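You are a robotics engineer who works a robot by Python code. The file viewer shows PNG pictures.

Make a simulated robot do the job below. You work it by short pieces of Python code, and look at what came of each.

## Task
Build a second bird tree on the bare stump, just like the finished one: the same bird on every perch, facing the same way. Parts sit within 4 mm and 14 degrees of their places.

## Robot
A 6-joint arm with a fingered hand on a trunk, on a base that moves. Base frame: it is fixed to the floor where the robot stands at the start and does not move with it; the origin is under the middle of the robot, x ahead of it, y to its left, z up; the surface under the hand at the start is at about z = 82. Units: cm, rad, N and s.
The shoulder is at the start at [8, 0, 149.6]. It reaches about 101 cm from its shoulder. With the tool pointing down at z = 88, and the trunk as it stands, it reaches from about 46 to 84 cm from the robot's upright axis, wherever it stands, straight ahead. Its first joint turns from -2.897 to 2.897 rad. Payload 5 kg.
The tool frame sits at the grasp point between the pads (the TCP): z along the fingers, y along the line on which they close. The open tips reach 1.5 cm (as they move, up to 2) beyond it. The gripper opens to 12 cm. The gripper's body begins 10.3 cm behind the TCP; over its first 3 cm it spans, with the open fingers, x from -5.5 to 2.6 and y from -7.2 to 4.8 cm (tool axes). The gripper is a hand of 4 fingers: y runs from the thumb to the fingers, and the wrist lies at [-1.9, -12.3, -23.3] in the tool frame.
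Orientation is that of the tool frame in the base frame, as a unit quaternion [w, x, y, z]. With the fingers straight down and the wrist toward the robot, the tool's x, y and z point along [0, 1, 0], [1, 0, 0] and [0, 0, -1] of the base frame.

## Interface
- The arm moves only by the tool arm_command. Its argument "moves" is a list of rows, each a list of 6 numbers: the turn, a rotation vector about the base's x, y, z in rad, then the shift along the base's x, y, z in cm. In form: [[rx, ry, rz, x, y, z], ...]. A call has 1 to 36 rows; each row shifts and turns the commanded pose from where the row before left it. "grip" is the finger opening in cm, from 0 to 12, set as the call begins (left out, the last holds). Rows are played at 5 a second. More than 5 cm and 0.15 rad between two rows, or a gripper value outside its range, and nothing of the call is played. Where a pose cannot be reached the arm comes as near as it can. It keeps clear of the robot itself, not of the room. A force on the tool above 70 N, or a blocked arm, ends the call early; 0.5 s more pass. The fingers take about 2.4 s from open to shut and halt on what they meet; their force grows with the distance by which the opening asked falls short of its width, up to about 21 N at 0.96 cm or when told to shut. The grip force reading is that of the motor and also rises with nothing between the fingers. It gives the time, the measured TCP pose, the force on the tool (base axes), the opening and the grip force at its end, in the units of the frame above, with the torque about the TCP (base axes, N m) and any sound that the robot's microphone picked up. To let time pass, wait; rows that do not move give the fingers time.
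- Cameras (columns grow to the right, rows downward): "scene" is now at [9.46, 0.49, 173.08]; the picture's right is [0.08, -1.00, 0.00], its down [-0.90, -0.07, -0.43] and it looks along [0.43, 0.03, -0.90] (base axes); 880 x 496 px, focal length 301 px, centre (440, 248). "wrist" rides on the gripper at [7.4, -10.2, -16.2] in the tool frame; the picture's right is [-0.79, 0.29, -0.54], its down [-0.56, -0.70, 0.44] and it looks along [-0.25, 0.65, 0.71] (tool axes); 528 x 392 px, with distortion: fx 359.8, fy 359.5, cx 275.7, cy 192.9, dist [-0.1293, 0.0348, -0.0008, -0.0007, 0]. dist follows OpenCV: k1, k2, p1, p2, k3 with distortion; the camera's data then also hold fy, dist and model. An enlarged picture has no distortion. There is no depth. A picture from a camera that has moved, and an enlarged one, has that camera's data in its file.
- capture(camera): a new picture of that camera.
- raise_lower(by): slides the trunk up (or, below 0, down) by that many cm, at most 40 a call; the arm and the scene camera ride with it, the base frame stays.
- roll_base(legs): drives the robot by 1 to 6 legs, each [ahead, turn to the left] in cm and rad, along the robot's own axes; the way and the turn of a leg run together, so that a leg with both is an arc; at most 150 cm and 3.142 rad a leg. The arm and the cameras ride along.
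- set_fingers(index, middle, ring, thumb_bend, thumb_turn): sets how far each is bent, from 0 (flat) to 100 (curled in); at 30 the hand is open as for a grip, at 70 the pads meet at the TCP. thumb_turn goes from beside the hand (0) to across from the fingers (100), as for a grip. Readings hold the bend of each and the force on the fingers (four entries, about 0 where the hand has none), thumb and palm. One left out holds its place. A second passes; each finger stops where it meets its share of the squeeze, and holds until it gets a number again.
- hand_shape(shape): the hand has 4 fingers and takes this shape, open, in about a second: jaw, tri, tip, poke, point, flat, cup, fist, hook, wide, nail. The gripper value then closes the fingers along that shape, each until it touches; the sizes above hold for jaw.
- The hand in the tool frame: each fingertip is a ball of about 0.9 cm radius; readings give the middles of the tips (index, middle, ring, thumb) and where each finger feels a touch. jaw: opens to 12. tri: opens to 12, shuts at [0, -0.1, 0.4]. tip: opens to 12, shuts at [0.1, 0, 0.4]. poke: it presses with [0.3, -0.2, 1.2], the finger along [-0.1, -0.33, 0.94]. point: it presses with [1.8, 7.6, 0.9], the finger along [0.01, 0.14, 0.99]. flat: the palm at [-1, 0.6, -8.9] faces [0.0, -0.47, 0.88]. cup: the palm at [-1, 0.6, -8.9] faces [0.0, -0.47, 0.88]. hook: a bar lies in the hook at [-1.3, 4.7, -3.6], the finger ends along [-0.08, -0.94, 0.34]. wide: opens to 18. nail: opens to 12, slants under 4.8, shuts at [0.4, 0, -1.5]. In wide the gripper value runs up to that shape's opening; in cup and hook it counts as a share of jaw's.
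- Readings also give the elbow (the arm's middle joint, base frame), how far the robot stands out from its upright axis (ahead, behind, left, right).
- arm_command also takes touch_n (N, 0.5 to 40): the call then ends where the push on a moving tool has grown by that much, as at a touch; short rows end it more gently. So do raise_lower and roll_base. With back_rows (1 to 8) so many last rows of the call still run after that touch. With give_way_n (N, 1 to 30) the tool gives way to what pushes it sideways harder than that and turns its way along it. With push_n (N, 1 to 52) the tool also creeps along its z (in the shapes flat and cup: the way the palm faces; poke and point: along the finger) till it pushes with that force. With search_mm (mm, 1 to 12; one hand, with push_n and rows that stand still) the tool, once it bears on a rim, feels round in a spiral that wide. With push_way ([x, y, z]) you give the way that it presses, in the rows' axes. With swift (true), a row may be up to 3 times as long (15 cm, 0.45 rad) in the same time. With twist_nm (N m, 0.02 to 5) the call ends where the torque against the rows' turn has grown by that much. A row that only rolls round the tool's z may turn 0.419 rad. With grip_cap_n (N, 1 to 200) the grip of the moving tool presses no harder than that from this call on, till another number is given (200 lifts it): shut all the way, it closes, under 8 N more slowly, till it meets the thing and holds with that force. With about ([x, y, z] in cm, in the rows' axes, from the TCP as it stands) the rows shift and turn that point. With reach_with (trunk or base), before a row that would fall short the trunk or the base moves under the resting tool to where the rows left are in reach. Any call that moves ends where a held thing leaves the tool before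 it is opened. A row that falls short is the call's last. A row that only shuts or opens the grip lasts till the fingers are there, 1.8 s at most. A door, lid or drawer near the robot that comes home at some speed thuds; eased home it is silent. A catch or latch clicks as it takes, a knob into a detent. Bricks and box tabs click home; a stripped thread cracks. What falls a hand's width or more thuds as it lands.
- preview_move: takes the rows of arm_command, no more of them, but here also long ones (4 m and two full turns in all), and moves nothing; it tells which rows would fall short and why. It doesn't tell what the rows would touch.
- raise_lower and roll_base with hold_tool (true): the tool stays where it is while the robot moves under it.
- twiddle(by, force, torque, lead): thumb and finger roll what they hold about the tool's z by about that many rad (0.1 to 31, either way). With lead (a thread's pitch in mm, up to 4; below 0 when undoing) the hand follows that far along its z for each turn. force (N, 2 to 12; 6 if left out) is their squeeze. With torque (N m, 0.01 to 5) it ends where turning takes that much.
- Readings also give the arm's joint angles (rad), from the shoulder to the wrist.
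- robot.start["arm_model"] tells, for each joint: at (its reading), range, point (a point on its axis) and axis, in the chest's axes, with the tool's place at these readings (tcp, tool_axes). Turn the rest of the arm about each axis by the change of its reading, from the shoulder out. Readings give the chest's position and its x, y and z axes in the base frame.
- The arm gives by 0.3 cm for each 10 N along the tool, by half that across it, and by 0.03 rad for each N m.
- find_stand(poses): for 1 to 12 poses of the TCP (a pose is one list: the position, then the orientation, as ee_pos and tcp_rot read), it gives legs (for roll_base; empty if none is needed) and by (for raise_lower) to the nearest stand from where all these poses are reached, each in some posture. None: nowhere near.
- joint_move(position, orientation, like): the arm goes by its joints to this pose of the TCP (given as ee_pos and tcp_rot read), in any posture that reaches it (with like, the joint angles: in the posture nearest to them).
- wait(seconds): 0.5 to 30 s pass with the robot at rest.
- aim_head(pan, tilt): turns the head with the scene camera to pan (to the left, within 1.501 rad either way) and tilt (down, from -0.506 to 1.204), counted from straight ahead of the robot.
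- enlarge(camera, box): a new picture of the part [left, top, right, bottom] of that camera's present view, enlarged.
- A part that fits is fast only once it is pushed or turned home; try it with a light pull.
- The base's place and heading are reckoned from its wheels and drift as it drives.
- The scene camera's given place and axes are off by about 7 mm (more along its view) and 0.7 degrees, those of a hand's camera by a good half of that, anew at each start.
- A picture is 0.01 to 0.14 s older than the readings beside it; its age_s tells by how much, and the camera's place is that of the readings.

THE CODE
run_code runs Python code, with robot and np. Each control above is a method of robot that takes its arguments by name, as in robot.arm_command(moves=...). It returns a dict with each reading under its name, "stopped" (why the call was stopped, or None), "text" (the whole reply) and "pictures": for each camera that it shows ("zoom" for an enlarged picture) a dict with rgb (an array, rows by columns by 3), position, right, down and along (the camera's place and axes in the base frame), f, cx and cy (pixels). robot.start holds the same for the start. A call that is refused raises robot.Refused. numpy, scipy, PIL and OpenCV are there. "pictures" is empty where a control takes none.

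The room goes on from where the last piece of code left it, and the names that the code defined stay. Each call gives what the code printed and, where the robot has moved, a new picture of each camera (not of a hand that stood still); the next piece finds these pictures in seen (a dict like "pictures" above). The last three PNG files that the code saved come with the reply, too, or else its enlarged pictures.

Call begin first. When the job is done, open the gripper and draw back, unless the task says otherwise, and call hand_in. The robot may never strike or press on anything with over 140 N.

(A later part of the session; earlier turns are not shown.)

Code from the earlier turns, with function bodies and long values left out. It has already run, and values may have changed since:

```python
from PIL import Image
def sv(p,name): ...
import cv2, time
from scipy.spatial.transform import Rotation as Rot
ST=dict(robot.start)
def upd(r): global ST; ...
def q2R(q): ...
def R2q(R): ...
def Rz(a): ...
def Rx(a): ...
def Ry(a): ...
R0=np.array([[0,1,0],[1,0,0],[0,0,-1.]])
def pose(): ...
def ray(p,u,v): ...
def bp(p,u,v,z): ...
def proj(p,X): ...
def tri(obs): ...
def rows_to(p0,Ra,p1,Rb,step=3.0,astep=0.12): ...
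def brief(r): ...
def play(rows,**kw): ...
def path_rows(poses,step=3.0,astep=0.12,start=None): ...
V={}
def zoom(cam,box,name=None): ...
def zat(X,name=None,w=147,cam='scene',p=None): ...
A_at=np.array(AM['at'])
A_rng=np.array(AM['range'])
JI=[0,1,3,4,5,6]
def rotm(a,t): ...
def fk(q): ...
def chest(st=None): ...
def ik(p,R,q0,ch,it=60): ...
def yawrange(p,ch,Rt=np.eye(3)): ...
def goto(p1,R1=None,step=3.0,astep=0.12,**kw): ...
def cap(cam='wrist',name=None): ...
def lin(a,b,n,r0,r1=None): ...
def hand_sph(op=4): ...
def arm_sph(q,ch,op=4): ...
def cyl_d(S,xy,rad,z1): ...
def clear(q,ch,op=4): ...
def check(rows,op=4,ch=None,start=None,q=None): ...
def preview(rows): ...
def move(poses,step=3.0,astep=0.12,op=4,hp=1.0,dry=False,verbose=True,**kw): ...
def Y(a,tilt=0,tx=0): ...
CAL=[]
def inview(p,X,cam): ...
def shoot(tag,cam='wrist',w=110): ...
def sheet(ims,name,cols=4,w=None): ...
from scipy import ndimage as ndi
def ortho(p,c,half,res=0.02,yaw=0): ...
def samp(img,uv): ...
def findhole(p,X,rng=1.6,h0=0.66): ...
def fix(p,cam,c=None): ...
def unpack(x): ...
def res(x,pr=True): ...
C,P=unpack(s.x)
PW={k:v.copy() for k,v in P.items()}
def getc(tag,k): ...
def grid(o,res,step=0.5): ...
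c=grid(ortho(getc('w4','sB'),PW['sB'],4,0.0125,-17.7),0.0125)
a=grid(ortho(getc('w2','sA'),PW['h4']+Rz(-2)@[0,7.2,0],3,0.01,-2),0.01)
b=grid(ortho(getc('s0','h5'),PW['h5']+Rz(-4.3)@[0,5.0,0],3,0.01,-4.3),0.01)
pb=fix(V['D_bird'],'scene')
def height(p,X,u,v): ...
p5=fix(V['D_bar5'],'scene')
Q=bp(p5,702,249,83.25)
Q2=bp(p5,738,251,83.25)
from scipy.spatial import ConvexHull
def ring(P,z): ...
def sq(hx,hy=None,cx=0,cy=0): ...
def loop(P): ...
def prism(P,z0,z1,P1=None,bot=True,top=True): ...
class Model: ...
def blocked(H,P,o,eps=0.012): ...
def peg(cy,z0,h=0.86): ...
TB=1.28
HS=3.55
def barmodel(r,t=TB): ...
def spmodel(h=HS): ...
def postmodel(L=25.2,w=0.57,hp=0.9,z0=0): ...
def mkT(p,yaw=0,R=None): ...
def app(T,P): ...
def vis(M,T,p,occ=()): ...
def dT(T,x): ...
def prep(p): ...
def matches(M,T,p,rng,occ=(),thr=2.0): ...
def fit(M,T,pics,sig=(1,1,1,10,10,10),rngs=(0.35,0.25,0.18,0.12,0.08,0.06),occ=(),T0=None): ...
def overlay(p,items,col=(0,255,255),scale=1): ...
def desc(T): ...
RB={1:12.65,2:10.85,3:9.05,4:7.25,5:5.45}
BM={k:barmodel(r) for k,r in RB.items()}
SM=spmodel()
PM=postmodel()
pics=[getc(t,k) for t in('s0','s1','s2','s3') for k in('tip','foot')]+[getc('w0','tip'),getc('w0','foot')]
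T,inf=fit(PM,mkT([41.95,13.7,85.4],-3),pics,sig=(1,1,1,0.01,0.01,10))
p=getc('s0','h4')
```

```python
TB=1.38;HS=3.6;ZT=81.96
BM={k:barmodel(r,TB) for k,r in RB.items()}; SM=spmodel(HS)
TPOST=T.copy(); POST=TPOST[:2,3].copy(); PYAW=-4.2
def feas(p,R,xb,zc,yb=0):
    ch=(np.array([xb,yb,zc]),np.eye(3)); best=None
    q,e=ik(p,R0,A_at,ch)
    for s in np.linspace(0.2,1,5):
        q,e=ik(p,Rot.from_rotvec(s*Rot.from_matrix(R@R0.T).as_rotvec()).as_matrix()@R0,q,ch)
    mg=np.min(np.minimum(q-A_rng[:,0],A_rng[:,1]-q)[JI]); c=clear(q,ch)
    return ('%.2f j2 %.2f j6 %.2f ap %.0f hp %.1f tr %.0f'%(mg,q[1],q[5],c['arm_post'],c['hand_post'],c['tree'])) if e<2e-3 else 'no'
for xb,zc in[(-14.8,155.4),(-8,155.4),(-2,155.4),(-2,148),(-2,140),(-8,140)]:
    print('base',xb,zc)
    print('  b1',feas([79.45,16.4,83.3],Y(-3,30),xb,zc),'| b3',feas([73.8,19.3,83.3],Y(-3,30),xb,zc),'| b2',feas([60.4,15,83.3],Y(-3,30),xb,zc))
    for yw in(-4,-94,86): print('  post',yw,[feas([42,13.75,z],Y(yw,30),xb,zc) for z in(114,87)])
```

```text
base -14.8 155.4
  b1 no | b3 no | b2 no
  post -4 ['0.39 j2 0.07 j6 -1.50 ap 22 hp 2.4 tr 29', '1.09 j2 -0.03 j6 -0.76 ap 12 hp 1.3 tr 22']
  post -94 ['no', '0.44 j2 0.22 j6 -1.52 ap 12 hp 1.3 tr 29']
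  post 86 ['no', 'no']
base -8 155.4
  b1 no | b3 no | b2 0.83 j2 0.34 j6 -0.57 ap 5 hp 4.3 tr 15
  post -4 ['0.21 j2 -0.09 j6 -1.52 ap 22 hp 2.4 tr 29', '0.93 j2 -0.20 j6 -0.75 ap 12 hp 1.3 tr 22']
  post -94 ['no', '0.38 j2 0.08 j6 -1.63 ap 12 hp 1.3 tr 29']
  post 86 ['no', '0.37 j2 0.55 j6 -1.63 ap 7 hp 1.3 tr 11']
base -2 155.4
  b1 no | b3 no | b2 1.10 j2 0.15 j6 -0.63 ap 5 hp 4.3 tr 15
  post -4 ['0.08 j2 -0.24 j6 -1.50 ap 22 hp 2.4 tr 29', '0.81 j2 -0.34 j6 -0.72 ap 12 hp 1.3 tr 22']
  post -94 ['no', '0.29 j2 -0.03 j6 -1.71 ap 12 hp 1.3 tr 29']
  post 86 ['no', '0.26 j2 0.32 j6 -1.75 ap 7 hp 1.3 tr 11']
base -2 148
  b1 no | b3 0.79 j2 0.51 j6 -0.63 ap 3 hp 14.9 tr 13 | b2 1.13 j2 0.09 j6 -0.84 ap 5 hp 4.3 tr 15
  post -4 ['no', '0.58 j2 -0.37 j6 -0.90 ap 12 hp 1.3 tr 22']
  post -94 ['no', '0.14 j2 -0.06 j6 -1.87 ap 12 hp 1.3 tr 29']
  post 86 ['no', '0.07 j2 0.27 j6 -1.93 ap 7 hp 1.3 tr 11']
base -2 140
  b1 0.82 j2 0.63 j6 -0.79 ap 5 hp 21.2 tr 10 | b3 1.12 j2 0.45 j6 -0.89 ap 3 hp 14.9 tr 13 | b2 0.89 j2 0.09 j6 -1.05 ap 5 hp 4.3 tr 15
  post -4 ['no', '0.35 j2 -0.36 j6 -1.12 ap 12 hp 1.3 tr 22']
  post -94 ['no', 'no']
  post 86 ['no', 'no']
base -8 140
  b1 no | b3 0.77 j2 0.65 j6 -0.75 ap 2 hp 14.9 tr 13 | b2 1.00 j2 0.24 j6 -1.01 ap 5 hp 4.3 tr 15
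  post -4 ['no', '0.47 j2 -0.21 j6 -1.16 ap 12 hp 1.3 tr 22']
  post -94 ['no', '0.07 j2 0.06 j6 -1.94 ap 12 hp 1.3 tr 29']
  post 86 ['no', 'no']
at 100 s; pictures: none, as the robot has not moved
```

```python
for xb,zc in[(-20,156),(-17,156),(-14.8,156)]:
    for tl in(30,35,40,45):
        print('base',xb,zc,tl,[feas([42,13.75,z],Y(-94,tl),xb,zc) for z in(113.2,114.5,92)])
for xb,zc in[(0,146),(0,143),(-2,143),(-3,140)]:
    print(xb,zc,'b1',feas([79.45,16.4,83.3],Y(-3,30),xb,zc),'| up',feas([79.45,16.4,100],Y(-3,30),xb,zc),'| b3',feas([73.8,19.3,83.3],Y(-3,30),xb,zc))
for tl in(30,38,45): print(tl,feas([60.44,14.95,83.3],Y(-2,tl),-14.8,140),feas([66.15,18.35,83.3],Y(-2,tl),-10,140))
```

```text
base -20 156 30 ['0.05 j2 0.36 j6 -1.95 ap 21 hp 1.9 tr 33', '0.03 j2 0.37 j6 -1.97 ap 21 hp 2.8 tr 33', '0.46 j2 0.31 j6 -1.54 ap 12 hp 1.3 tr 29']
base -20 156 35 ['0.11 j2 0.32 j6 -1.89 ap 21 hp 1.9 tr 33', '0.09 j2 0.33 j6 -1.92 ap 22 hp 2.8 tr 33', '0.47 j2 0.28 j6 -1.50 ap 13 hp 1.3 tr 29']
base -20 156 40 ['0.17 j2 0.28 j6 -1.83 ap 21 hp 1.9 tr 33', '0.15 j2 0.29 j6 -1.85 ap 22 hp 2.8 tr 33', '0.37 j2 0.26 j6 -1.46 ap 14 hp 1.3 tr 29']
base -20 156 45 ['0.23 j2 0.24 j6 -1.77 ap 21 hp 1.9 tr 33', '0.21 j2 0.25 j6 -1.79 ap 22 hp 2.8 tr 33', '0.27 j2 0.24 j6 -1.42 ap 15 hp 1.3 tr 29']
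base -17 156 30 ['0.01 j2 0.30 j6 -2.00 ap 20 hp 1.9 tr 33', 'no', '0.42 j2 0.24 j6 -1.59 ap 12 hp 1.3 tr 29']
base -17 156 35 ['0.07 j2 0.26 j6 -1.94 ap 21 hp 1.9 tr 33', '0.05 j2 0.28 j6 -1.96 ap 21 hp 2.8 tr 33', '0.46 j2 0.21 j6 -1.55 ap 13 hp 1.3 tr 29']
base -17 156 40 ['0.13 j2 0.22 j6 -1.88 ap 21 hp 1.9 tr 33', '0.11 j2 0.24 j6 -1.90 ap 22 hp 2.8 tr 33', '0.37 j2 0.19 j6 -1.51 ap 14 hp 1.3 tr 29']
base -17 156 45 ['0.19 j2 0.19 j6 -1.82 ap 21 hp 1.9 tr 33', '0.17 j2 0.20 j6 -1.84 ap 22 hp 2.8 tr 33', '0.27 j2 0.17 j6 -1.47 ap 15 hp 1.3 tr 29']
base -14.8 156 30 ['no', 'no', '0.38 j2 0.19 j6 -1.62 ap 12 hp 1.3 tr 29']
base -14.8 156 35 ['0.04 j2 0.22 j6 -1.97 ap 20 hp 1.9 tr 33', '0.02 j2 0.24 j6 -1.99 ap 21 hp 2.8 tr 33', '0.43 j2 0.16 j6 -1.58 ap 13 hp 1.3 tr 29']
base -14.8 156 40 ['0.10 j2 0.19 j6 -1.91 ap 21 hp 1.9 tr 33', '0.08 j2 0.20 j6 -1.93 ap 21 hp 2.8 tr 33', '0.36 j2 0.14 j6 -1.54 ap 14 hp 1.3 tr 29']
base -14.8 156 45 ['0.16 j2 0.15 j6 -1.85 ap 21 hp 1.9 tr 33', '0.14 j2 0.16 j6 -1.87 ap 22 hp 2.8 tr 33', '0.26 j2 0.13 j6 -1.50 ap 15 hp 1.3 tr 29']
0 146 b1 0.65 j2 0.62 j6 -0.64 ap 5 hp 21.2 tr 10 | up 0.88 j2 0.56 j6 -1.13 ap 5 hp 22.4 tr 15 | b3 1.00 j2 0.41 j6 -0.74 ap 3 hp 14.9 tr 13
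0 143 b1 0.82 j2 0.58 j6 -0.75 ap 5 hp 21.2 tr 10 | up 0.81 j2 0.58 j6 -1.20 ap 5 hp 22.4 tr 15 | b3 1.12 j2 0.40 j6 -0.83 ap 3 hp 14.9 tr 13
-2 143 b1 0.66 j2 0.66 j6 -0.69 ap 5 hp 21.2 tr 10 | up 0.85 j2 0.63 j6 -1.16 ap 5 hp 22.4 tr 15 | b3 1.02 j2 0.46 j6 -0.80 ap 3 hp 14.9 tr 13
-3 140 b1 0.74 j2 0.67 j6 -0.76 ap 5 hp 21.2 tr 10 | up 0.80 j2 0.68 j6 -1.21 ap 5 hp 22.4 tr 15 | b3 1.08 j2 0.48 j6 -0.87 ap 3 hp 14.9 tr 13
30 1.07 j2 0.43 j6 -0.94 ap 6 hp 4.4 tr 14 1.11 j2 0.46 j6 -0.89 ap 3 hp 8.9 tr 15
38 1.10 j2 0.43 j6 -0.90 ap 8 hp 4.8 tr 12 1.05 j2 0.46 j6 -0.85 ap 5 hp 10.0 tr 12
45 1.02 j2 0.44 j6 -0.88 ap 9 hp 5.8 tr 11 0.98 j2 0.47 j6 -0.82 ap 6 hp 10.0 tr 10
at 100 s; pictures: none, as the robot has not moved
```

```python
PP=np.array([0,0,0.4])
def toolT(st=None):
    st=st or ST; return mkT(st['ee_pos'],R=q2R(st['tcp_rot']))
def at(X,R): return (np.array(X,float)-R@PP,R)
def body(dx=0,dz=0):
    c,C=chest(); q=np.array(ST['joint angles']); m={}
    for s in np.linspace(0,1,8):
        for k,v in clear(q,(c+s*np.array([dx,0,dz]),C)).items(): m[k]=min(m.get(k,99),round(float(v),1))
    assert m['arm_post']>1.5 and m['hand_post']>2 and m['tree']>1.5 and m['arm_tab']>1,m
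    assert dx==0 or dz==0
    r=upd(robot.roll_base(legs=[[float(dx),0]]) if dx else robot.raise_lower(by=float(dz))); brief(r); print('  base',r['robot x, y, heading'],r['chest position'])
def look(X,cam='wrist',w=None,full=None):
    p=fix(full or cap(cam),cam); w=w or (147 if cam=='scene' else 200)
    z=fix(zat(X,None,w,cam,p),cam); z['st']=ST; return z
def show(ims,name='s1',cols=None,w=None): sheet(ims,name,cols or min(len(ims),2),w)
def setgrip(g,n=4,**kw): return upd(robot.arm_command(moves=[[0]*6]*n,grip=g,**kw))
setgrip(4.3)
move(([64,12,121],Y(-3,30)))
body(dx=12.5); body(dz=-11)
move(at([79.45,16.4,92],Y(-3,30)))
z=look([79.45,16.4,83],w=300)
T1,inf=fit(BM[1],mkT([79.45,16.4,ZT],-3.3),[z],sig=(1,1,0.01,0.01,0.01,10),rngs=(0.8,0.6,0.4,0.25,0.15,0.08,0.06)); print(desc(T1),inf)
zs=look([79.45,16.4,85],'scene'); T1s,inf=fit(BM[1],T1,[zs],sig=(1,1,0.01,0.01,0.01,10)); print(desc(T1s),inf)
show([overlay(z,[(BM[1],T1)])],'s1'); show([overlay(zs,[(BM[1],T1s)])],'s2')
```

```text
t 103.9 pos [63.89, 11.8, 121.08] rv [30.09 -1.07 -3.2 ] F [0.0, -0.7, -0.9] open 4.33 gf 0.1 stop None
t 105.8 pos [76.46, 11.8, 120.91] rv [30.09 -1.07 -3.2 ] F [0.1, -0.2, 0.7] open 4.33 gf 0.0 stop None
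  base [-2.1, -0.02, -0.002] [-2.35, -0.11, 155.36]
t 107.7 pos [76.56, 11.77, 109.99] rv [30.09 -1.23 -3.2 ] F [0.7, 1.0, -0.3] open 4.33 gf 0.0 stop None
  base [-2.11, -0.02, -0.002] [-2.12, -0.08, 144.45]
t 110.2 pos [79.27, 16.18, 92.4] rv [30.09 -0.57 -3.03] F [0.3, 0.5, -0.5] open 4.33 gf 0.1 stop None
p [79.47 16.58 81.96] yaw -3.6 lean [-0. -0.] {'inl': 0.41, 'n': 193, 'med': 0.024}
p [79.47 16.43 81.96] yaw -3.4 lean [-0. -0.] {'inl': 0.47, 'n': 339, 'med': 0.02}
at 110 s; pictures: scene, wrist, s1.png, s2.png
```

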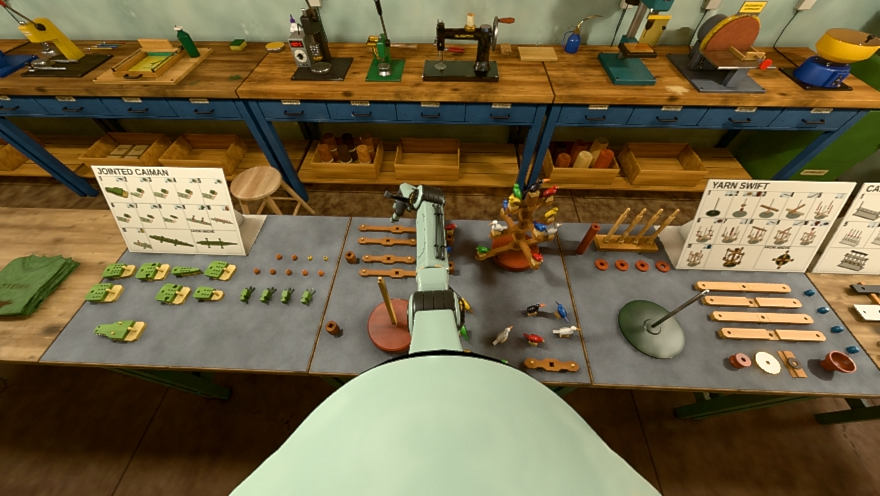

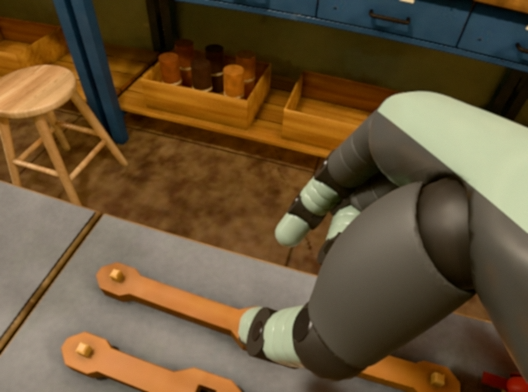

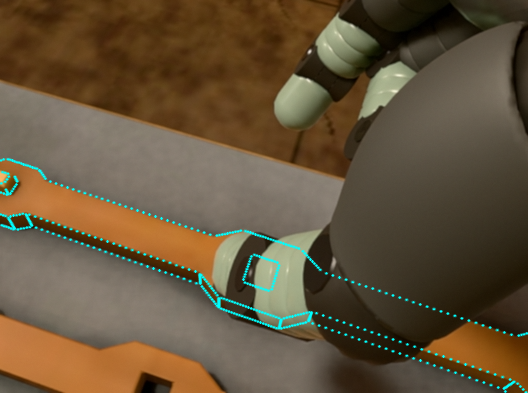

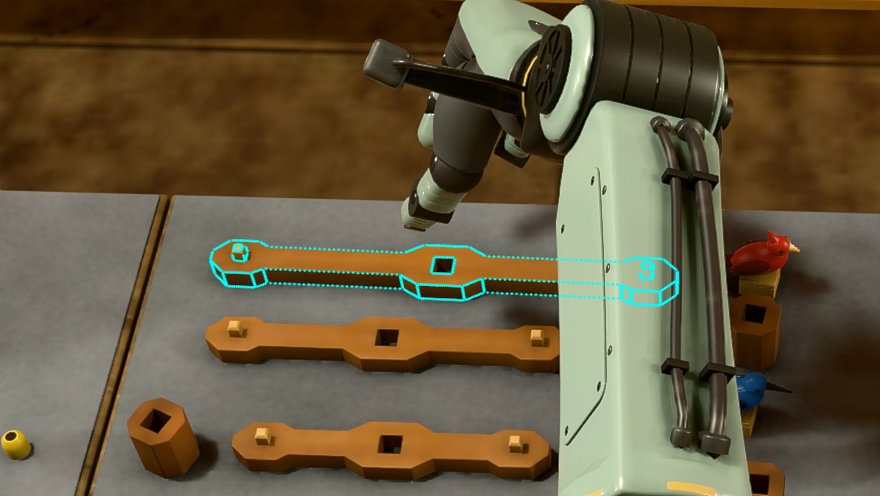

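```python
def settle(p1,R1,tol=0.06,n=2,**kw):
    for i in range(n):
        p,R=pose()
        if np.linalg.norm(p-p1)<tol and np.linalg.norm(Rot.from_matrix(R1@R.T).as_rotvec())<0.004: break
        r=play(rows_to(p,R,p1,R1,1.0,0.05)+[[0]*6],**kw)
        if r['stopped']: print('stopped',r['stopped']); break
    return ST
def tipsW():
    return app(toolT(),np.array(ST['fingertips']))[[0,3]]
G=np.array([79.47,16.48,83.0]); RG=Y(-3.4,30)
setgrip(3.9)
move(at(G+[0,0,2.2],RG),step=1.5); settle(*at(G+[0,0,2.2],RG)); brief(ST); print(tipsW(),ST['fingertips'])
z=look([79.45,16.4,84],w=220)
T1,inf=fit(BM[1],T1s,[z],sig=(1,1,0.01,0.01,0.01,10)); print(desc(T1),inf)
zs=look([79.45,16.4,85],'scene',w=100)
def mark(im,p,X,col=(255,0,0),r=None):
    for x in np.atleast_2d(X):
        u,v=proj(p,x)[0]; cv2.circle(im,(int(round(u)),int(round(v))),2,col,-1)
        if r: cv2.circle(im,(int(round(u)),int(round(v))),int(round(r*p['f']/((x-p['position'])@p['along']))),col,1,cv2.LINE_AA)
    return im
show([mark(overlay(z,[(BM[1],T1)]),z,tipsW(),r=0.9)],'s1'); show([mark(zs['rgb'].copy(),zs,tipsW(),r=0.9)],'s2')
```

```text
t 112.9 pos [79.73, 16.3, 85.37] rv [29.75 -1.07 -3.28] F [0.2, -0.3, 0.9] open 4.02 gf 0.0 stop None
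t 114.2 pos [79.41, 16.29, 85.35] rv [29.75 -0.57 -3.44] F [0.0, 0.2, 0.2] open 4.02 gf 0.1 stop None
[[82.23 16.42 84.95]
 [76.46 16.58 85.13]] [[0.07, 2.81, 0.48], [-1.1, -0.39, -5.51], [-3.27, -0.89, -6.51], [-0.02, -2.96, 0.26]]
p [79.32 16.54 81.96] yaw -3.8 lean [ 0. -0.] {'inl': 0.47, 'n': 138, 'med': 0.014}
at 114 s; pictures: scene, wrist, s1.png, s2.png
```

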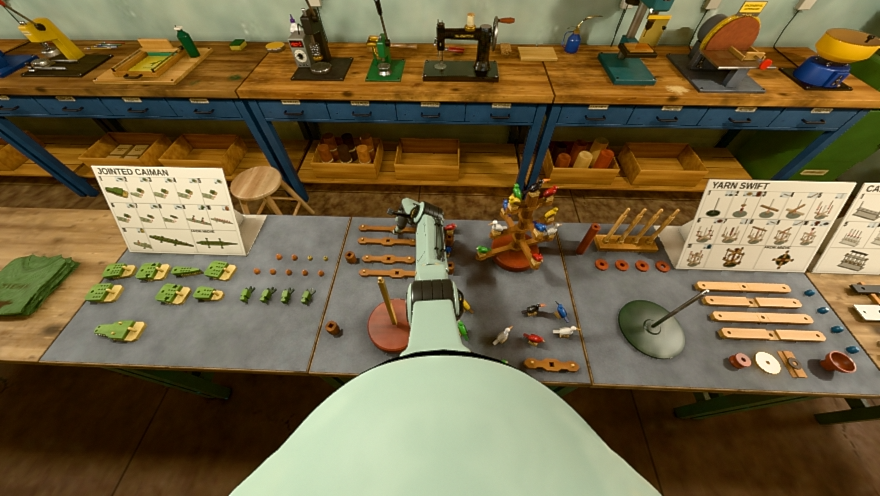

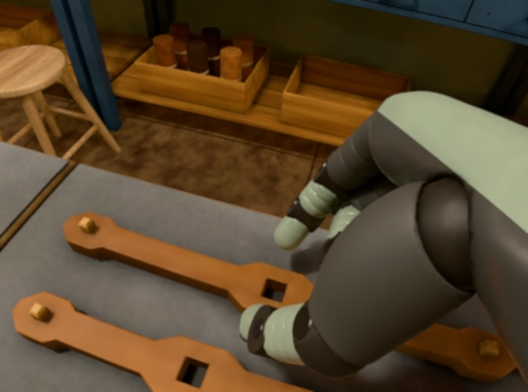

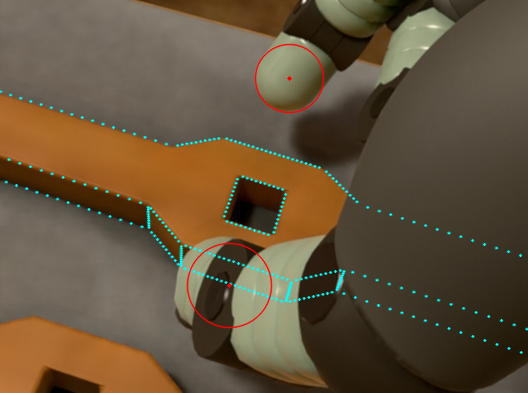

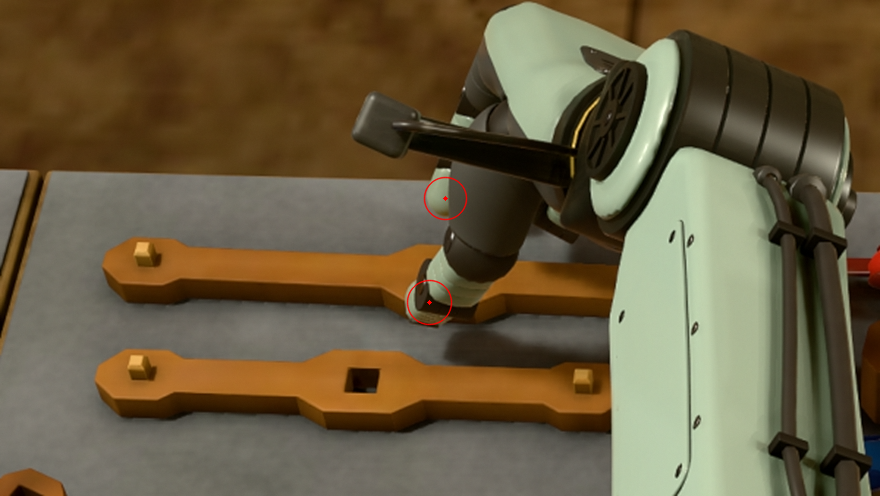

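```python
def rel(d,n=None,rv=(0,0,0),hold=0,**kw):
    d=np.array(d,float); n=n or int(max(1,np.ceil(np.linalg.norm(d)/1.0)))
    return play([list(map(float,np.r_[np.array(rv)/n,d/n]))]*n+[[0]*6]*hold,**kw)
def info(): print('  tips',np.array(ST['fingertips'])[[0,3]].tolist(),'ff',ST['finger forces'],{k:v for k,v in ST.items() if 'touch' in k or 'sound' in k or 'heard' in k})
r=rel([0.03,0.0,-2.03],5,touch_n=4); brief(r); print(tipsW())
r=setgrip(0,8,grip_cap_n=12); brief(r); print(r['text'])
r=rel([0,0,1.5],3,hold=1); brief(r); info()
def inhand(M,Tg,w=300,sig=(0.5,0.5,0.5,8,8,8),X=None,rngs=(0.5,0.35,0.25,0.18,0.12,0.08,0.06),scene=False,occ=()):
    T=toolT()@Tg; f=cap('wrist'); pics=[look(app(toolT(),PP) if X is None else X,w=w,full=f)]
    if w>=300: pics+=[fix(f,'wrist')]
    if scene: pics.append(look(T[:3,3],'scene'))
    T,inf=fit(M,T,pics,sig=sig,rngs=rngs,occ=occ); print('held',desc(T),inf)
    return np.linalg.inv(toolT())@T,T,pics
Tg=np.linalg.inv(toolT())@mkT([79.42,16.5,ZT+1.5],-3.5)
Tg,T,pics=inhand(BM[1],Tg)
show([overlay(p,[(BM[1],T)]) for p in pics],'s1')
```

```text
t 116.0 pos [79.5, 16.27, 83.5] rv [29.75 -0.57 -3.44] F [-0.2, -0.7, 0.4] open 4.0 gf 0.1 stop stopped in row 5: the force on the tool changed by as much as was asked; the commanded pose now lies on the row's line, as far along as the tool got
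[[82.32 16.4  83.1 ]
 [76.55 16.56 83.28]]
t 118.1 pos [79.51, 16.29, 83.49] rv [29.75 -0.57 -3.44] F [0.6, 0.3, 1.2] open 2.85 gf 5.7 stop None
t: 118.1
ee_pos: [79.51, 16.29, 83.49]
tcp_rot: [-0.178, 0.704, 0.662, 0.185]
contact_force: [0.6, 0.3, 1.2]
mean force: [-0.07, 0.05, 0.67]
torque: [-0.01, -0.01, -0.02]
opening: 2.85
grasp_force: 5.7
shape: tip
bend: [60.0, 100.0, 100.0, 60.0, 100.0]
finger forces: [4.0, 0.0, 0.0, 0.0, 4.6, 0.1]
fingertips: [[0.09, 2.22, 0.53], [-1.11, -0.29, -6.76], [-3.32, -0.66, -7.64], [-0.01, -2.51, 0.27]]
touch: [[0.14, 1.52, 0.55], -, -, [-0.13, -1.79, 0.53]]
joint angles: [-0.063, 0.702, 0.0, 0.59, 0.574, -0.63, -0.052]
elbow: [34.94, 1.7, 116.08]
joints allow a turn about the tool's z of: [0.873, 0.0]
trunk travel left (down, up): [-72.5, 11.5]
robot x, y, heading: [-2.11, -0.02, -0.002]
stands out: [87.1, 29.6, 33.8, 33.8]
chest position: [-2.1, -0.08, 144.44]
chest axes: [[1.0, 0.0003, 0.0], [-0.0003, 1.0, 0.0], [0.0, 0.0, 1.0]]
head pan, tilt: [-0.002, 0.949]
t 119.2 pos [79.43, 16.27, 85.2] rv [29.83 -0.66 -3.44] F [0.0, -1.1, 0.1] open 2.85 gf 5.6 stop None
  tips [[0.09, 2.22, 0.53], [-0.01, -2.51, 0.27]] ff [4.1, 0.1, 0.1, 0.0, 4.1, 0.0] {'touch': [[0.12, 1.5, 0.46], None, None, [0.0, -1.74, 0.32]]}
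held p [79.42 16.52 83.34] yaw -2.4 lean [-0.4  0.4] {'inl': 0.52, 'n': 508, 'med': 0.019}
at 119 s; pictures: scene, wrist, s1.png
```

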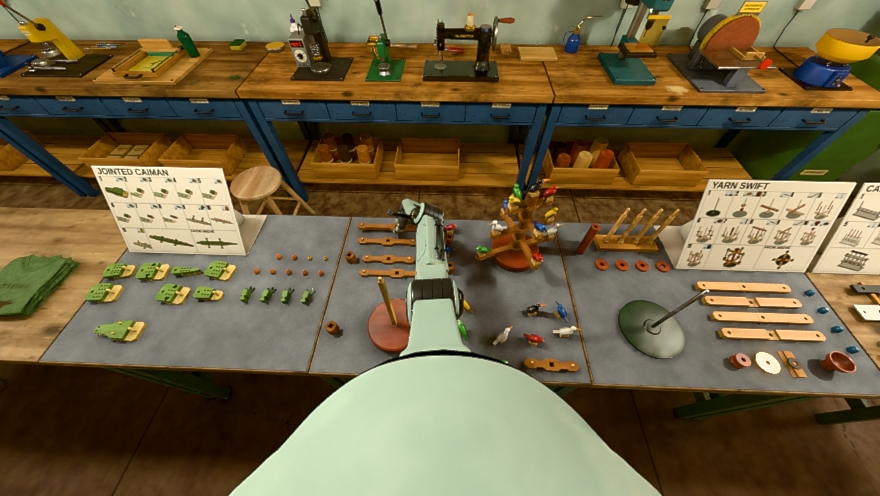

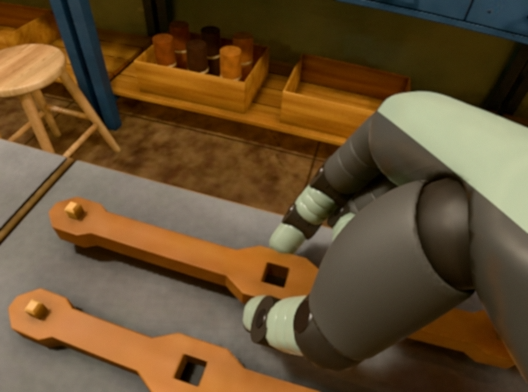

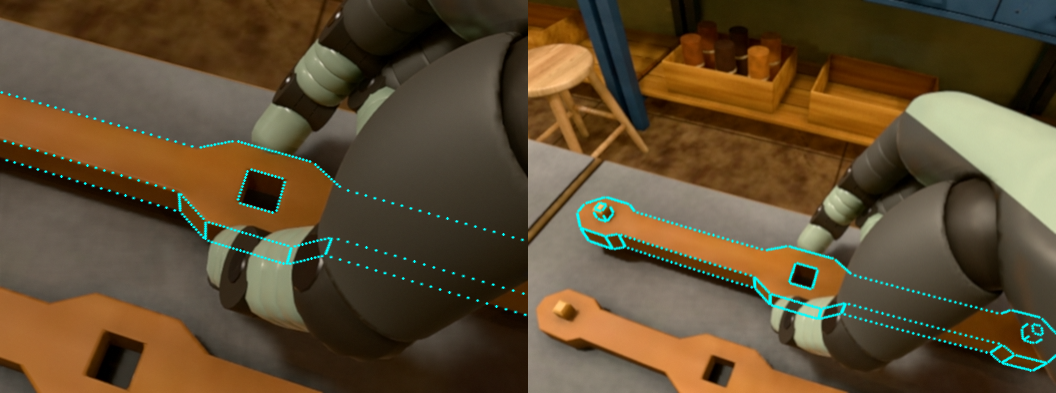

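```python
p,R=pose(); move((p+[-2,0,19.5],R),step=2)
body(dz=11); body(dx=-14); info()
Tg,T,pics=inhand(BM[1],Tg,scene=True)
show([overlay(p,[(BM[1],T)]) for p in pics[:2]],'s1'); show([overlay(pics[2],[(BM[1],T)])],'s2')
```

```text
t 121.7 pos [77.51, 16.05, 104.62] rv [29.75 -0.57 -3.44] F [-0.3, 0.4, -1.7] open 2.83 gf 5.1 stop None
t 123.6 pos [77.4, 16.1, 115.56] rv [29.68 -0.66 -3.44] F [-0.7, 0.0, 0.2] open 2.83 gf 6.0 stop None
  base [-2.11, -0.02, -0.002] [-2.11, -0.02, 155.34]
t 125.4 pos [62.83, 16.0, 115.8] rv [29.75 -0.74 -3.44] F [0.3, 0.3, 0.0] open 2.83 gf 5.0 stop None
  base [-16.76, 0.3, 0.001] [-17.03, -0.09, 155.46]
  tips [[0.09, 2.22, 0.53], [0.11, -2.55, 0.28]] ff [4.0, 0.0, 0.0, 0.0, 4.2, 0.0] {'touch': [[0.13, 1.52, 0.48], None, None, [0.05, -1.64, 0.28]]}
held p [ 62.72  16.34 114.08] yaw -3.1 lean [-0.7  0.1] {'inl': 0.36, 'n': 610, 'med': 0.031}
at 125 s; pictures: scene, wrist, s1.png, s2.png
```

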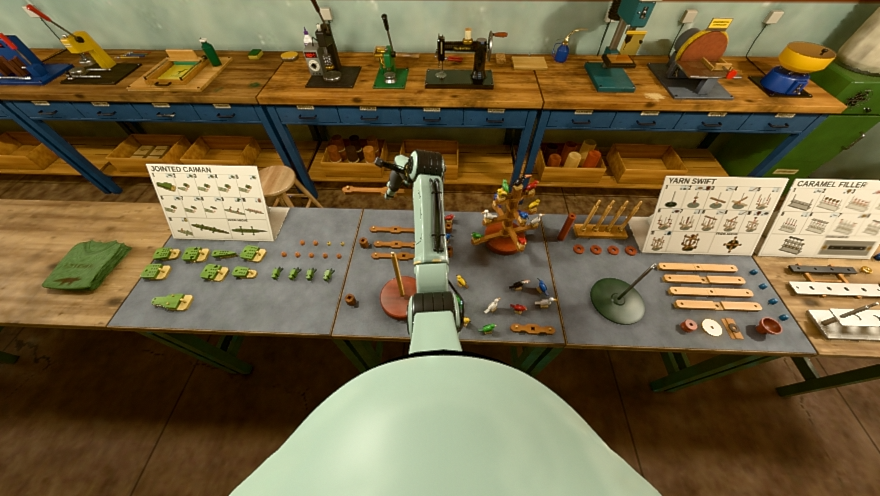

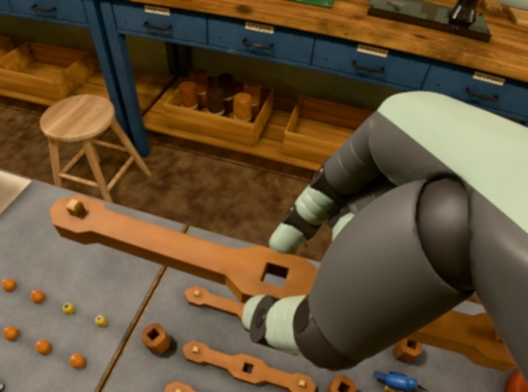

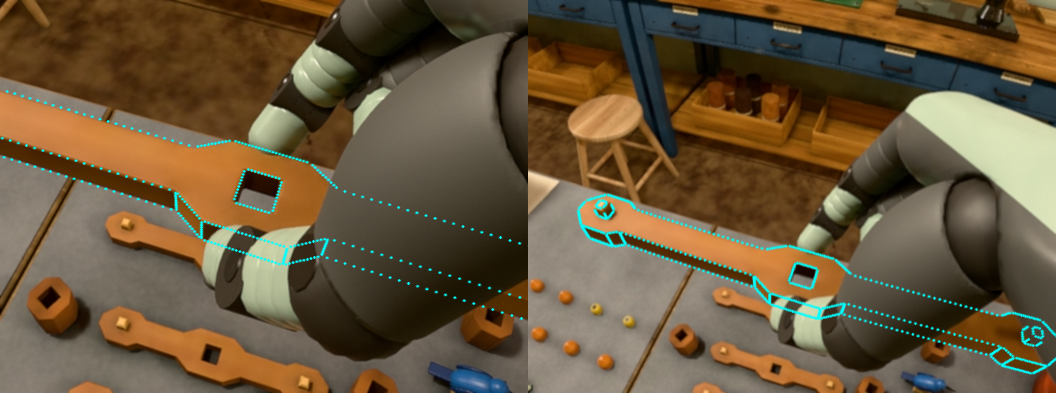

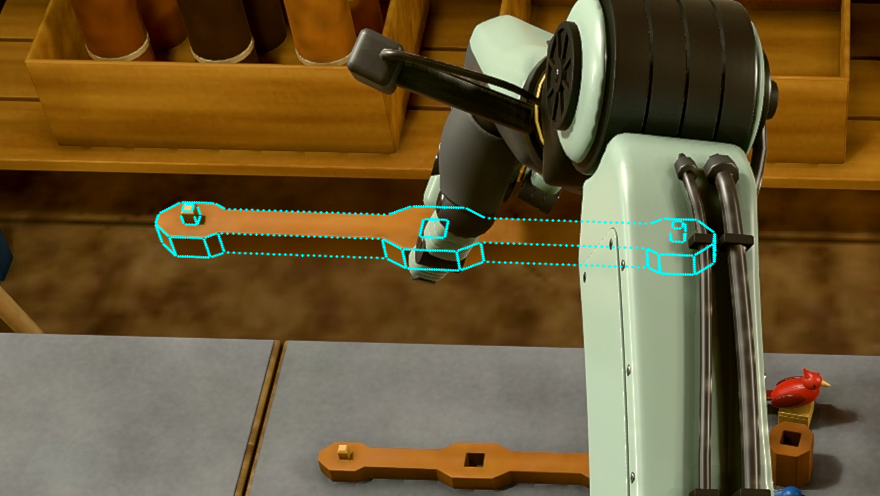

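```python
def toolfor(Tobj,Tg):
    T=Tobj@np.linalg.inv(Tg); return (T[:3,3].copy(),T[:3,:3].copy())
Tg,T,pics=inhand(BM[1],Tg)
ZTIP=TPOST[2,3]+26.1
tp=toolfor(mkT(np.r_[POST+[-2.5,-3.5],ZTIP+1.5],PYAW),Tg)
move([(tp[0]+[0,0,1.5],tp[1]),tp],step=2); settle(*tp)
PMtop=postmodel(z0=14)
def seepost(Tguess,occ=(),w=260,M=None,rngs=(0.6,0.45,0.3,0.2,0.12,0.08,0.06)):
    z=look(Tguess[:3,3]+[0,0,24],w=w)
    T,inf=fit(M or PMtop,Tguess,[z],sig=(1,1,0.15,0.01,0.01,0.02),rngs=rngs,occ=occ); print('post',desc(T),inf); return T,z
Tg,T,pics=inhand(BM[1],Tg)
Tp,z=seepost(TPOST,occ=[(BM[1],T)])
zs=look(np.r_[POST,100],'scene',w=170); Ts,inf=fit(PM,TPOST,[zs],sig=(1,1,0.1,0.01,0.01,0.02),rngs=(0.6,0.45,0.3,0.2,0.12,0.08),occ=[(BM[1],T)]); print(desc(Ts),inf)
show([overlay(z,[(PMtop,Tp),(BM[1],T)],scale=1.5)],'s1'); show([overlay(zs,[(PM,Ts),(BM[1],T)])],'s2')
```

```text
held p [ 62.78  16.37 113.99] yaw -3.0 lean [-1.6 -0.3] {'inl': 0.38, 'n': 373, 'med': 0.029}
t 128.8 pos [39.71, 9.96, 114.71] rv [29.43  0.57 -4.92] F [0.2, -0.4, -0.4] open 2.88 gf 5.5 stop None
held p [ 39.65  10.21 113.28] yaw -4.3 lean [-0.3  0.2] {'inl': 0.38, 'n': 376, 'med': 0.028}
post p [41.56 13.67 85.48] yaw -4.2 lean [-0.  0.] {'inl': 1.0, 'n': 76, 'med': 0.008}
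p [41.95 13.67 85.52] yaw -4.2 lean [-0.  0.] {'inl': 0.96, 'n': 236, 'med': 0.011}
at 130 s; pictures: scene, wrist, s1.png, s2.png
```

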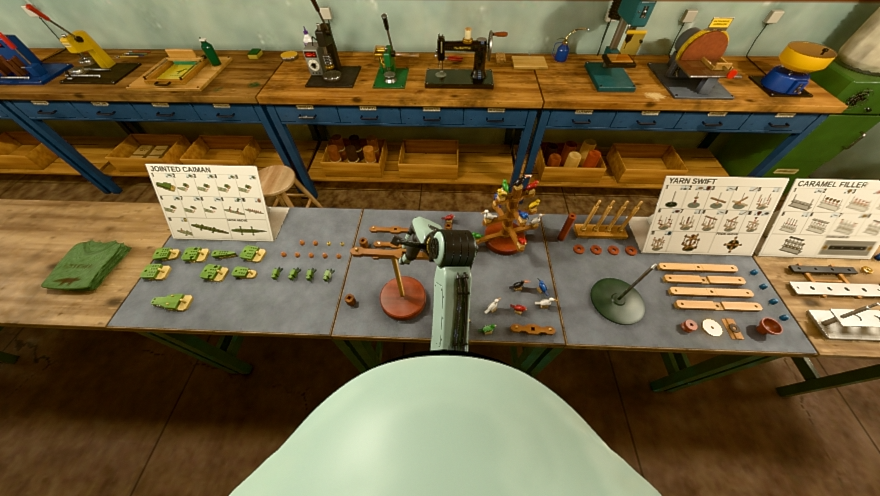

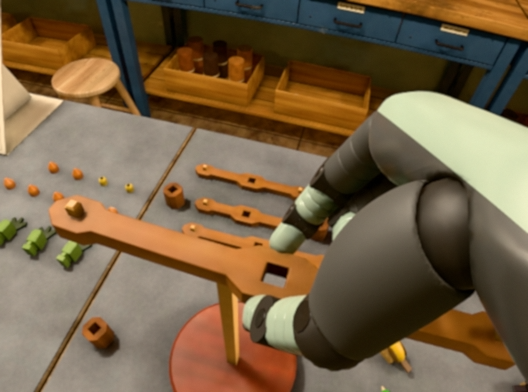

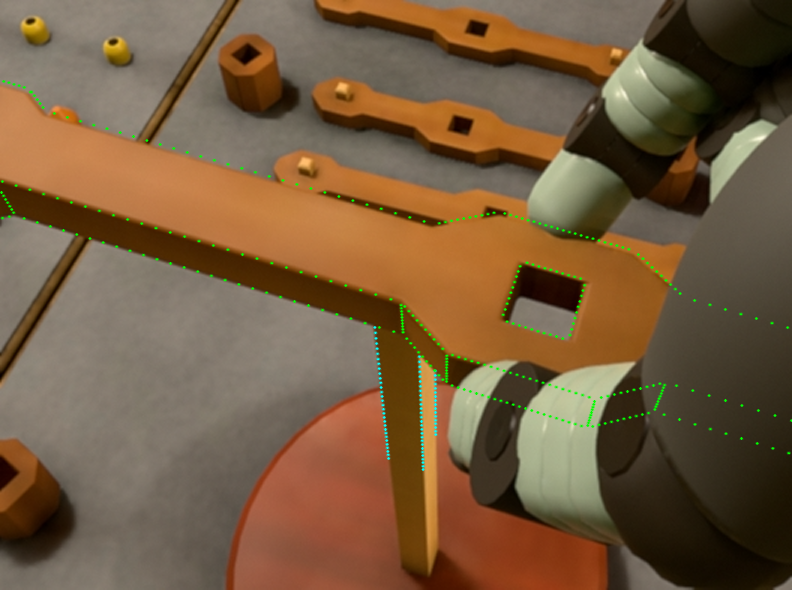

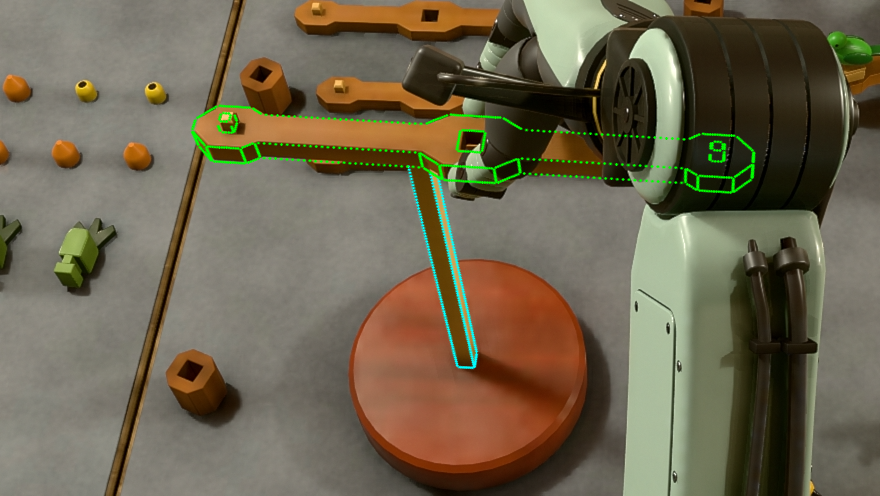

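```python
rel([-2.3,0,-0.6],hold=2)
Tg,T,pics=inhand(BM[1],Tg)
Tp,z=seepost(Ts,occ=[(BM[1],T)],w=240)
show([overlay(z,[(PMtop,Tp),(BM[1],T)],scale=1.5)],'s1')
tp=toolfor(mkT(np.r_[Tp[:2,3],Tp[2,3]+26.1+0.25],PYAW),Tg)
move([(tp[0]+[0,0,0.7],tp[1]),tp],step=1,hp=-2); settle(*tp)
Tg,T,pics=inhand(BM[1],Tg)
z=look(T[:3,3],w=100)
show([z['rgb'],overlay(z,[(PMtop,Tp),(BM[1],T)])],'s2')
```

```text
held p [ 37.32  10.3  112.65] yaw -4.0 lean [ 2.  -0.3] {'inl': 0.43, 'n': 420, 'med': 0.02}
post p [41.95 13.89 85.53] yaw -4.2 lean [-0.  0.] {'inl': 0.79, 'n': 59, 'med': 0.014}
t 133.0 pos [42.05, 13.48, 113.61] rv [28.92 -1.39 -4.59] F [0.0, 0.4, -2.0] open 2.88 gf 5.0 stop None
held p [ 41.73  13.84 111.59] yaw -4.8 lean [-1.2  0.1] {'inl': 0.39, 'n': 383, 'med': 0.029}
at 135 s; pictures: scene, wrist, s1.png, s2.png
```

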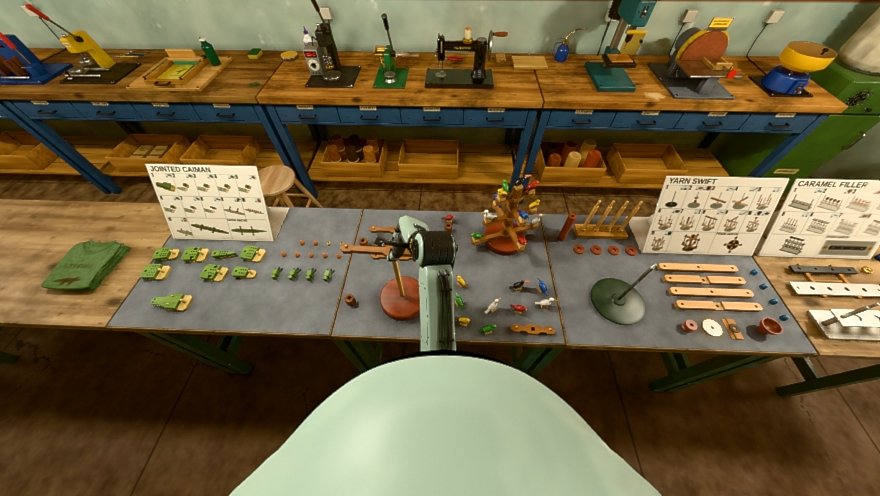

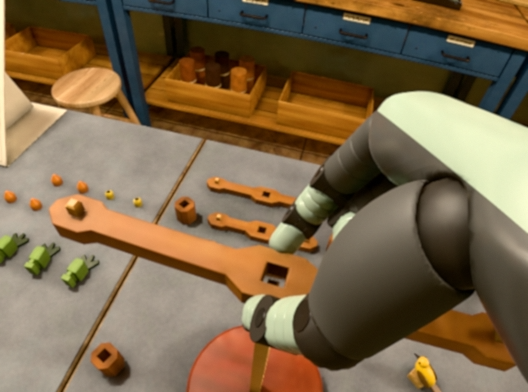

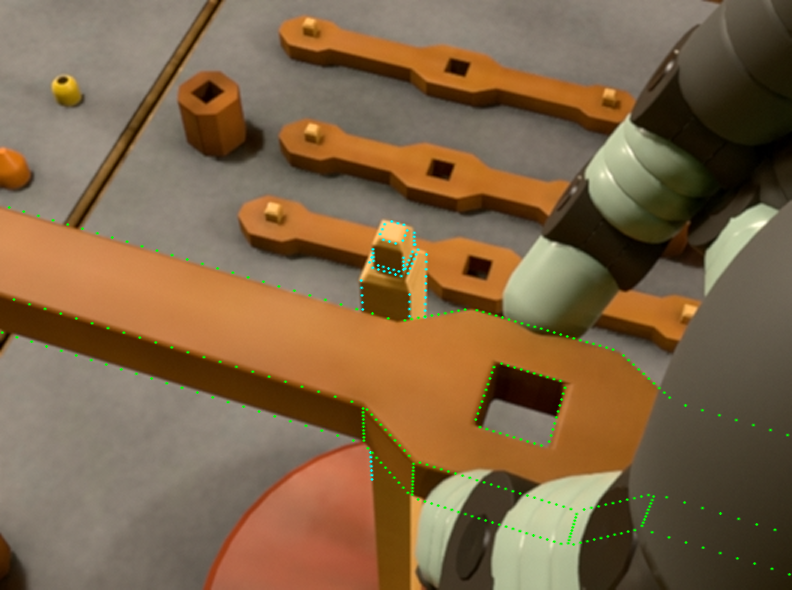

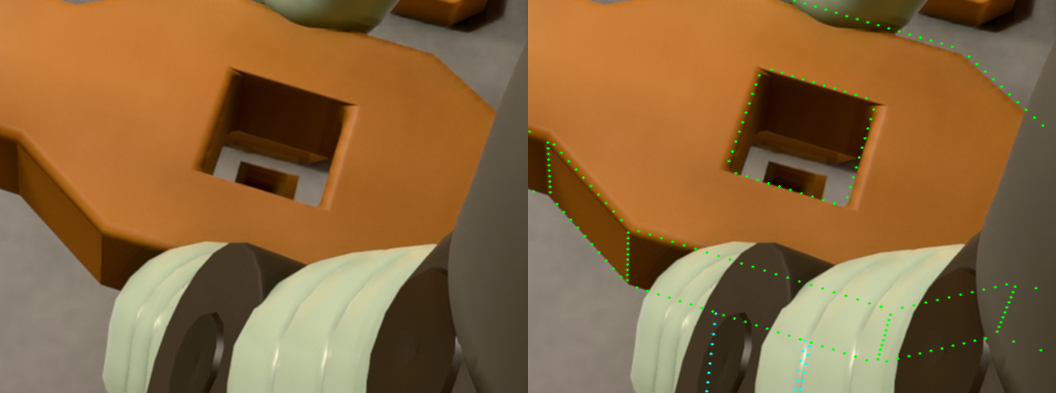

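```python
def dots(im,p,M,T,col=(0,255,255),occ=()):
    m=vis(M,T,p,occ)
    for u,v in proj(p,app(T,M.P[m])):
        if abs(u)<5000 and abs(v)<5000: cv2.circle(im,(int(round(u*8)),int(round(v*8))),6,col,-1,cv2.LINE_AA,3)
    return im
r=rel([0.15,0.03,0],1,hold=1); r=rel([0,0,-0.65],3,hold=1,touch_n=3); brief(r)
Tg,T,pics=inhand(BM[1],Tg)
z=look(T[:3,3]+[0,0,1],w=90)
show([z['rgb'],dots(overlay(z,[(BM[1],T)]),z,PMtop,Tp,(255,0,255))],'s2')
```

```text
t 136.6 pos [41.99, 13.49, 112.57] rv [29.51 -1.48 -5.08] F [-0.3, -0.1, -0.3] open 2.88 gf 5.7 stop None
held p [ 41.92  13.76 111.01] yaw -4.8 lean [-1.3  0.1] {'inl': 0.4, 'n': 393, 'med': 0.027}
at 137 s; pictures: scene, wrist, s2.png
```

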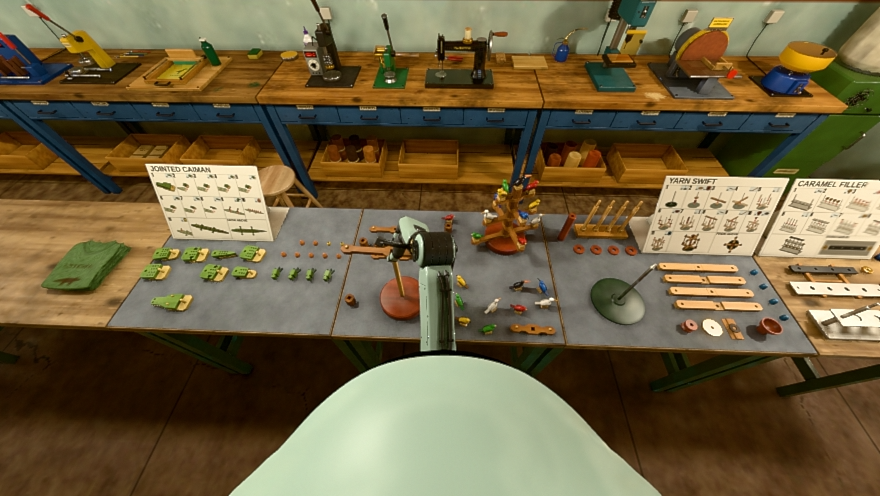

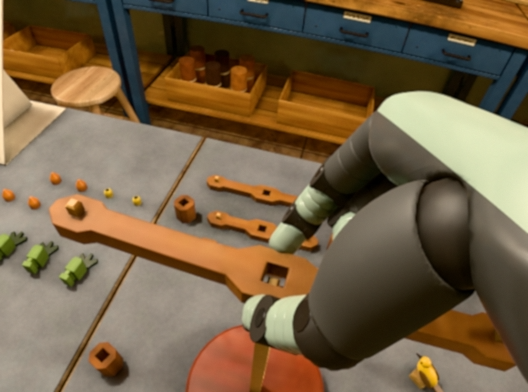

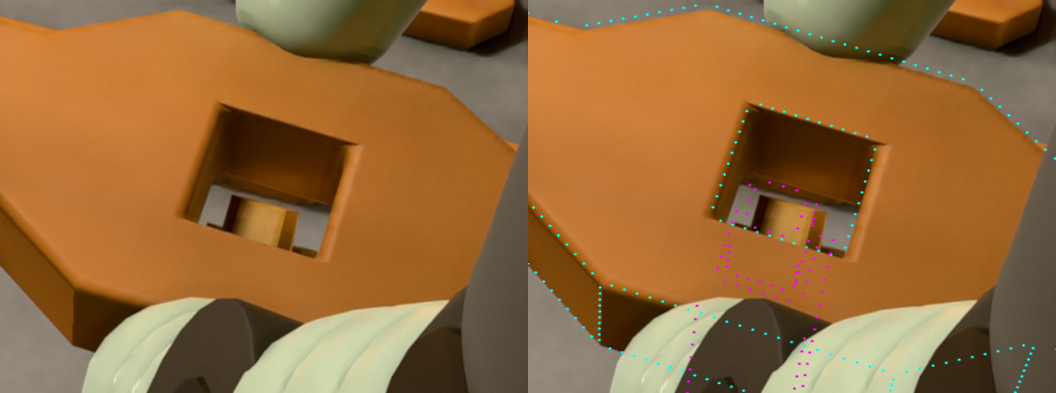

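```python
r=rel([-0.08,0,0],1,hold=1); r=rel([0,0,-2.0],8,hold=1,touch_n=3); brief(r); info()
Tg2,T,pics=inhand(BM[1],Tg)
z=look(T[:3,3]+[0,0,1],w=90)
show([z['rgb'],dots(overlay(z,[(BM[1],T)]),z,PMtop,Tp,(255,0,255))],'s2')
```

```text
t 139.4 pos [41.81, 13.45, 110.59] rv [29.51 -1.48 -5.08] F [1.5, -0.2, -0.5] open 2.96 gf 5.0 stop None
  tips [[0.14, 2.32, 0.5], [0.14, -2.4, 0.24]] ff [4.6, 0.0, 0.0, 0.1, 3.4, 0.0] {'touch': [[0.07, 1.62, 0.53], None, None, [0.09, -1.62, 0.3]]}
held p [ 41.97  13.88 109.18] yaw -6.0 lean [-2.   0.5] {'inl': 0.41, 'n': 404, 'med': 0.022}
at 139 s; pictures: scene, wrist, s2.png
```

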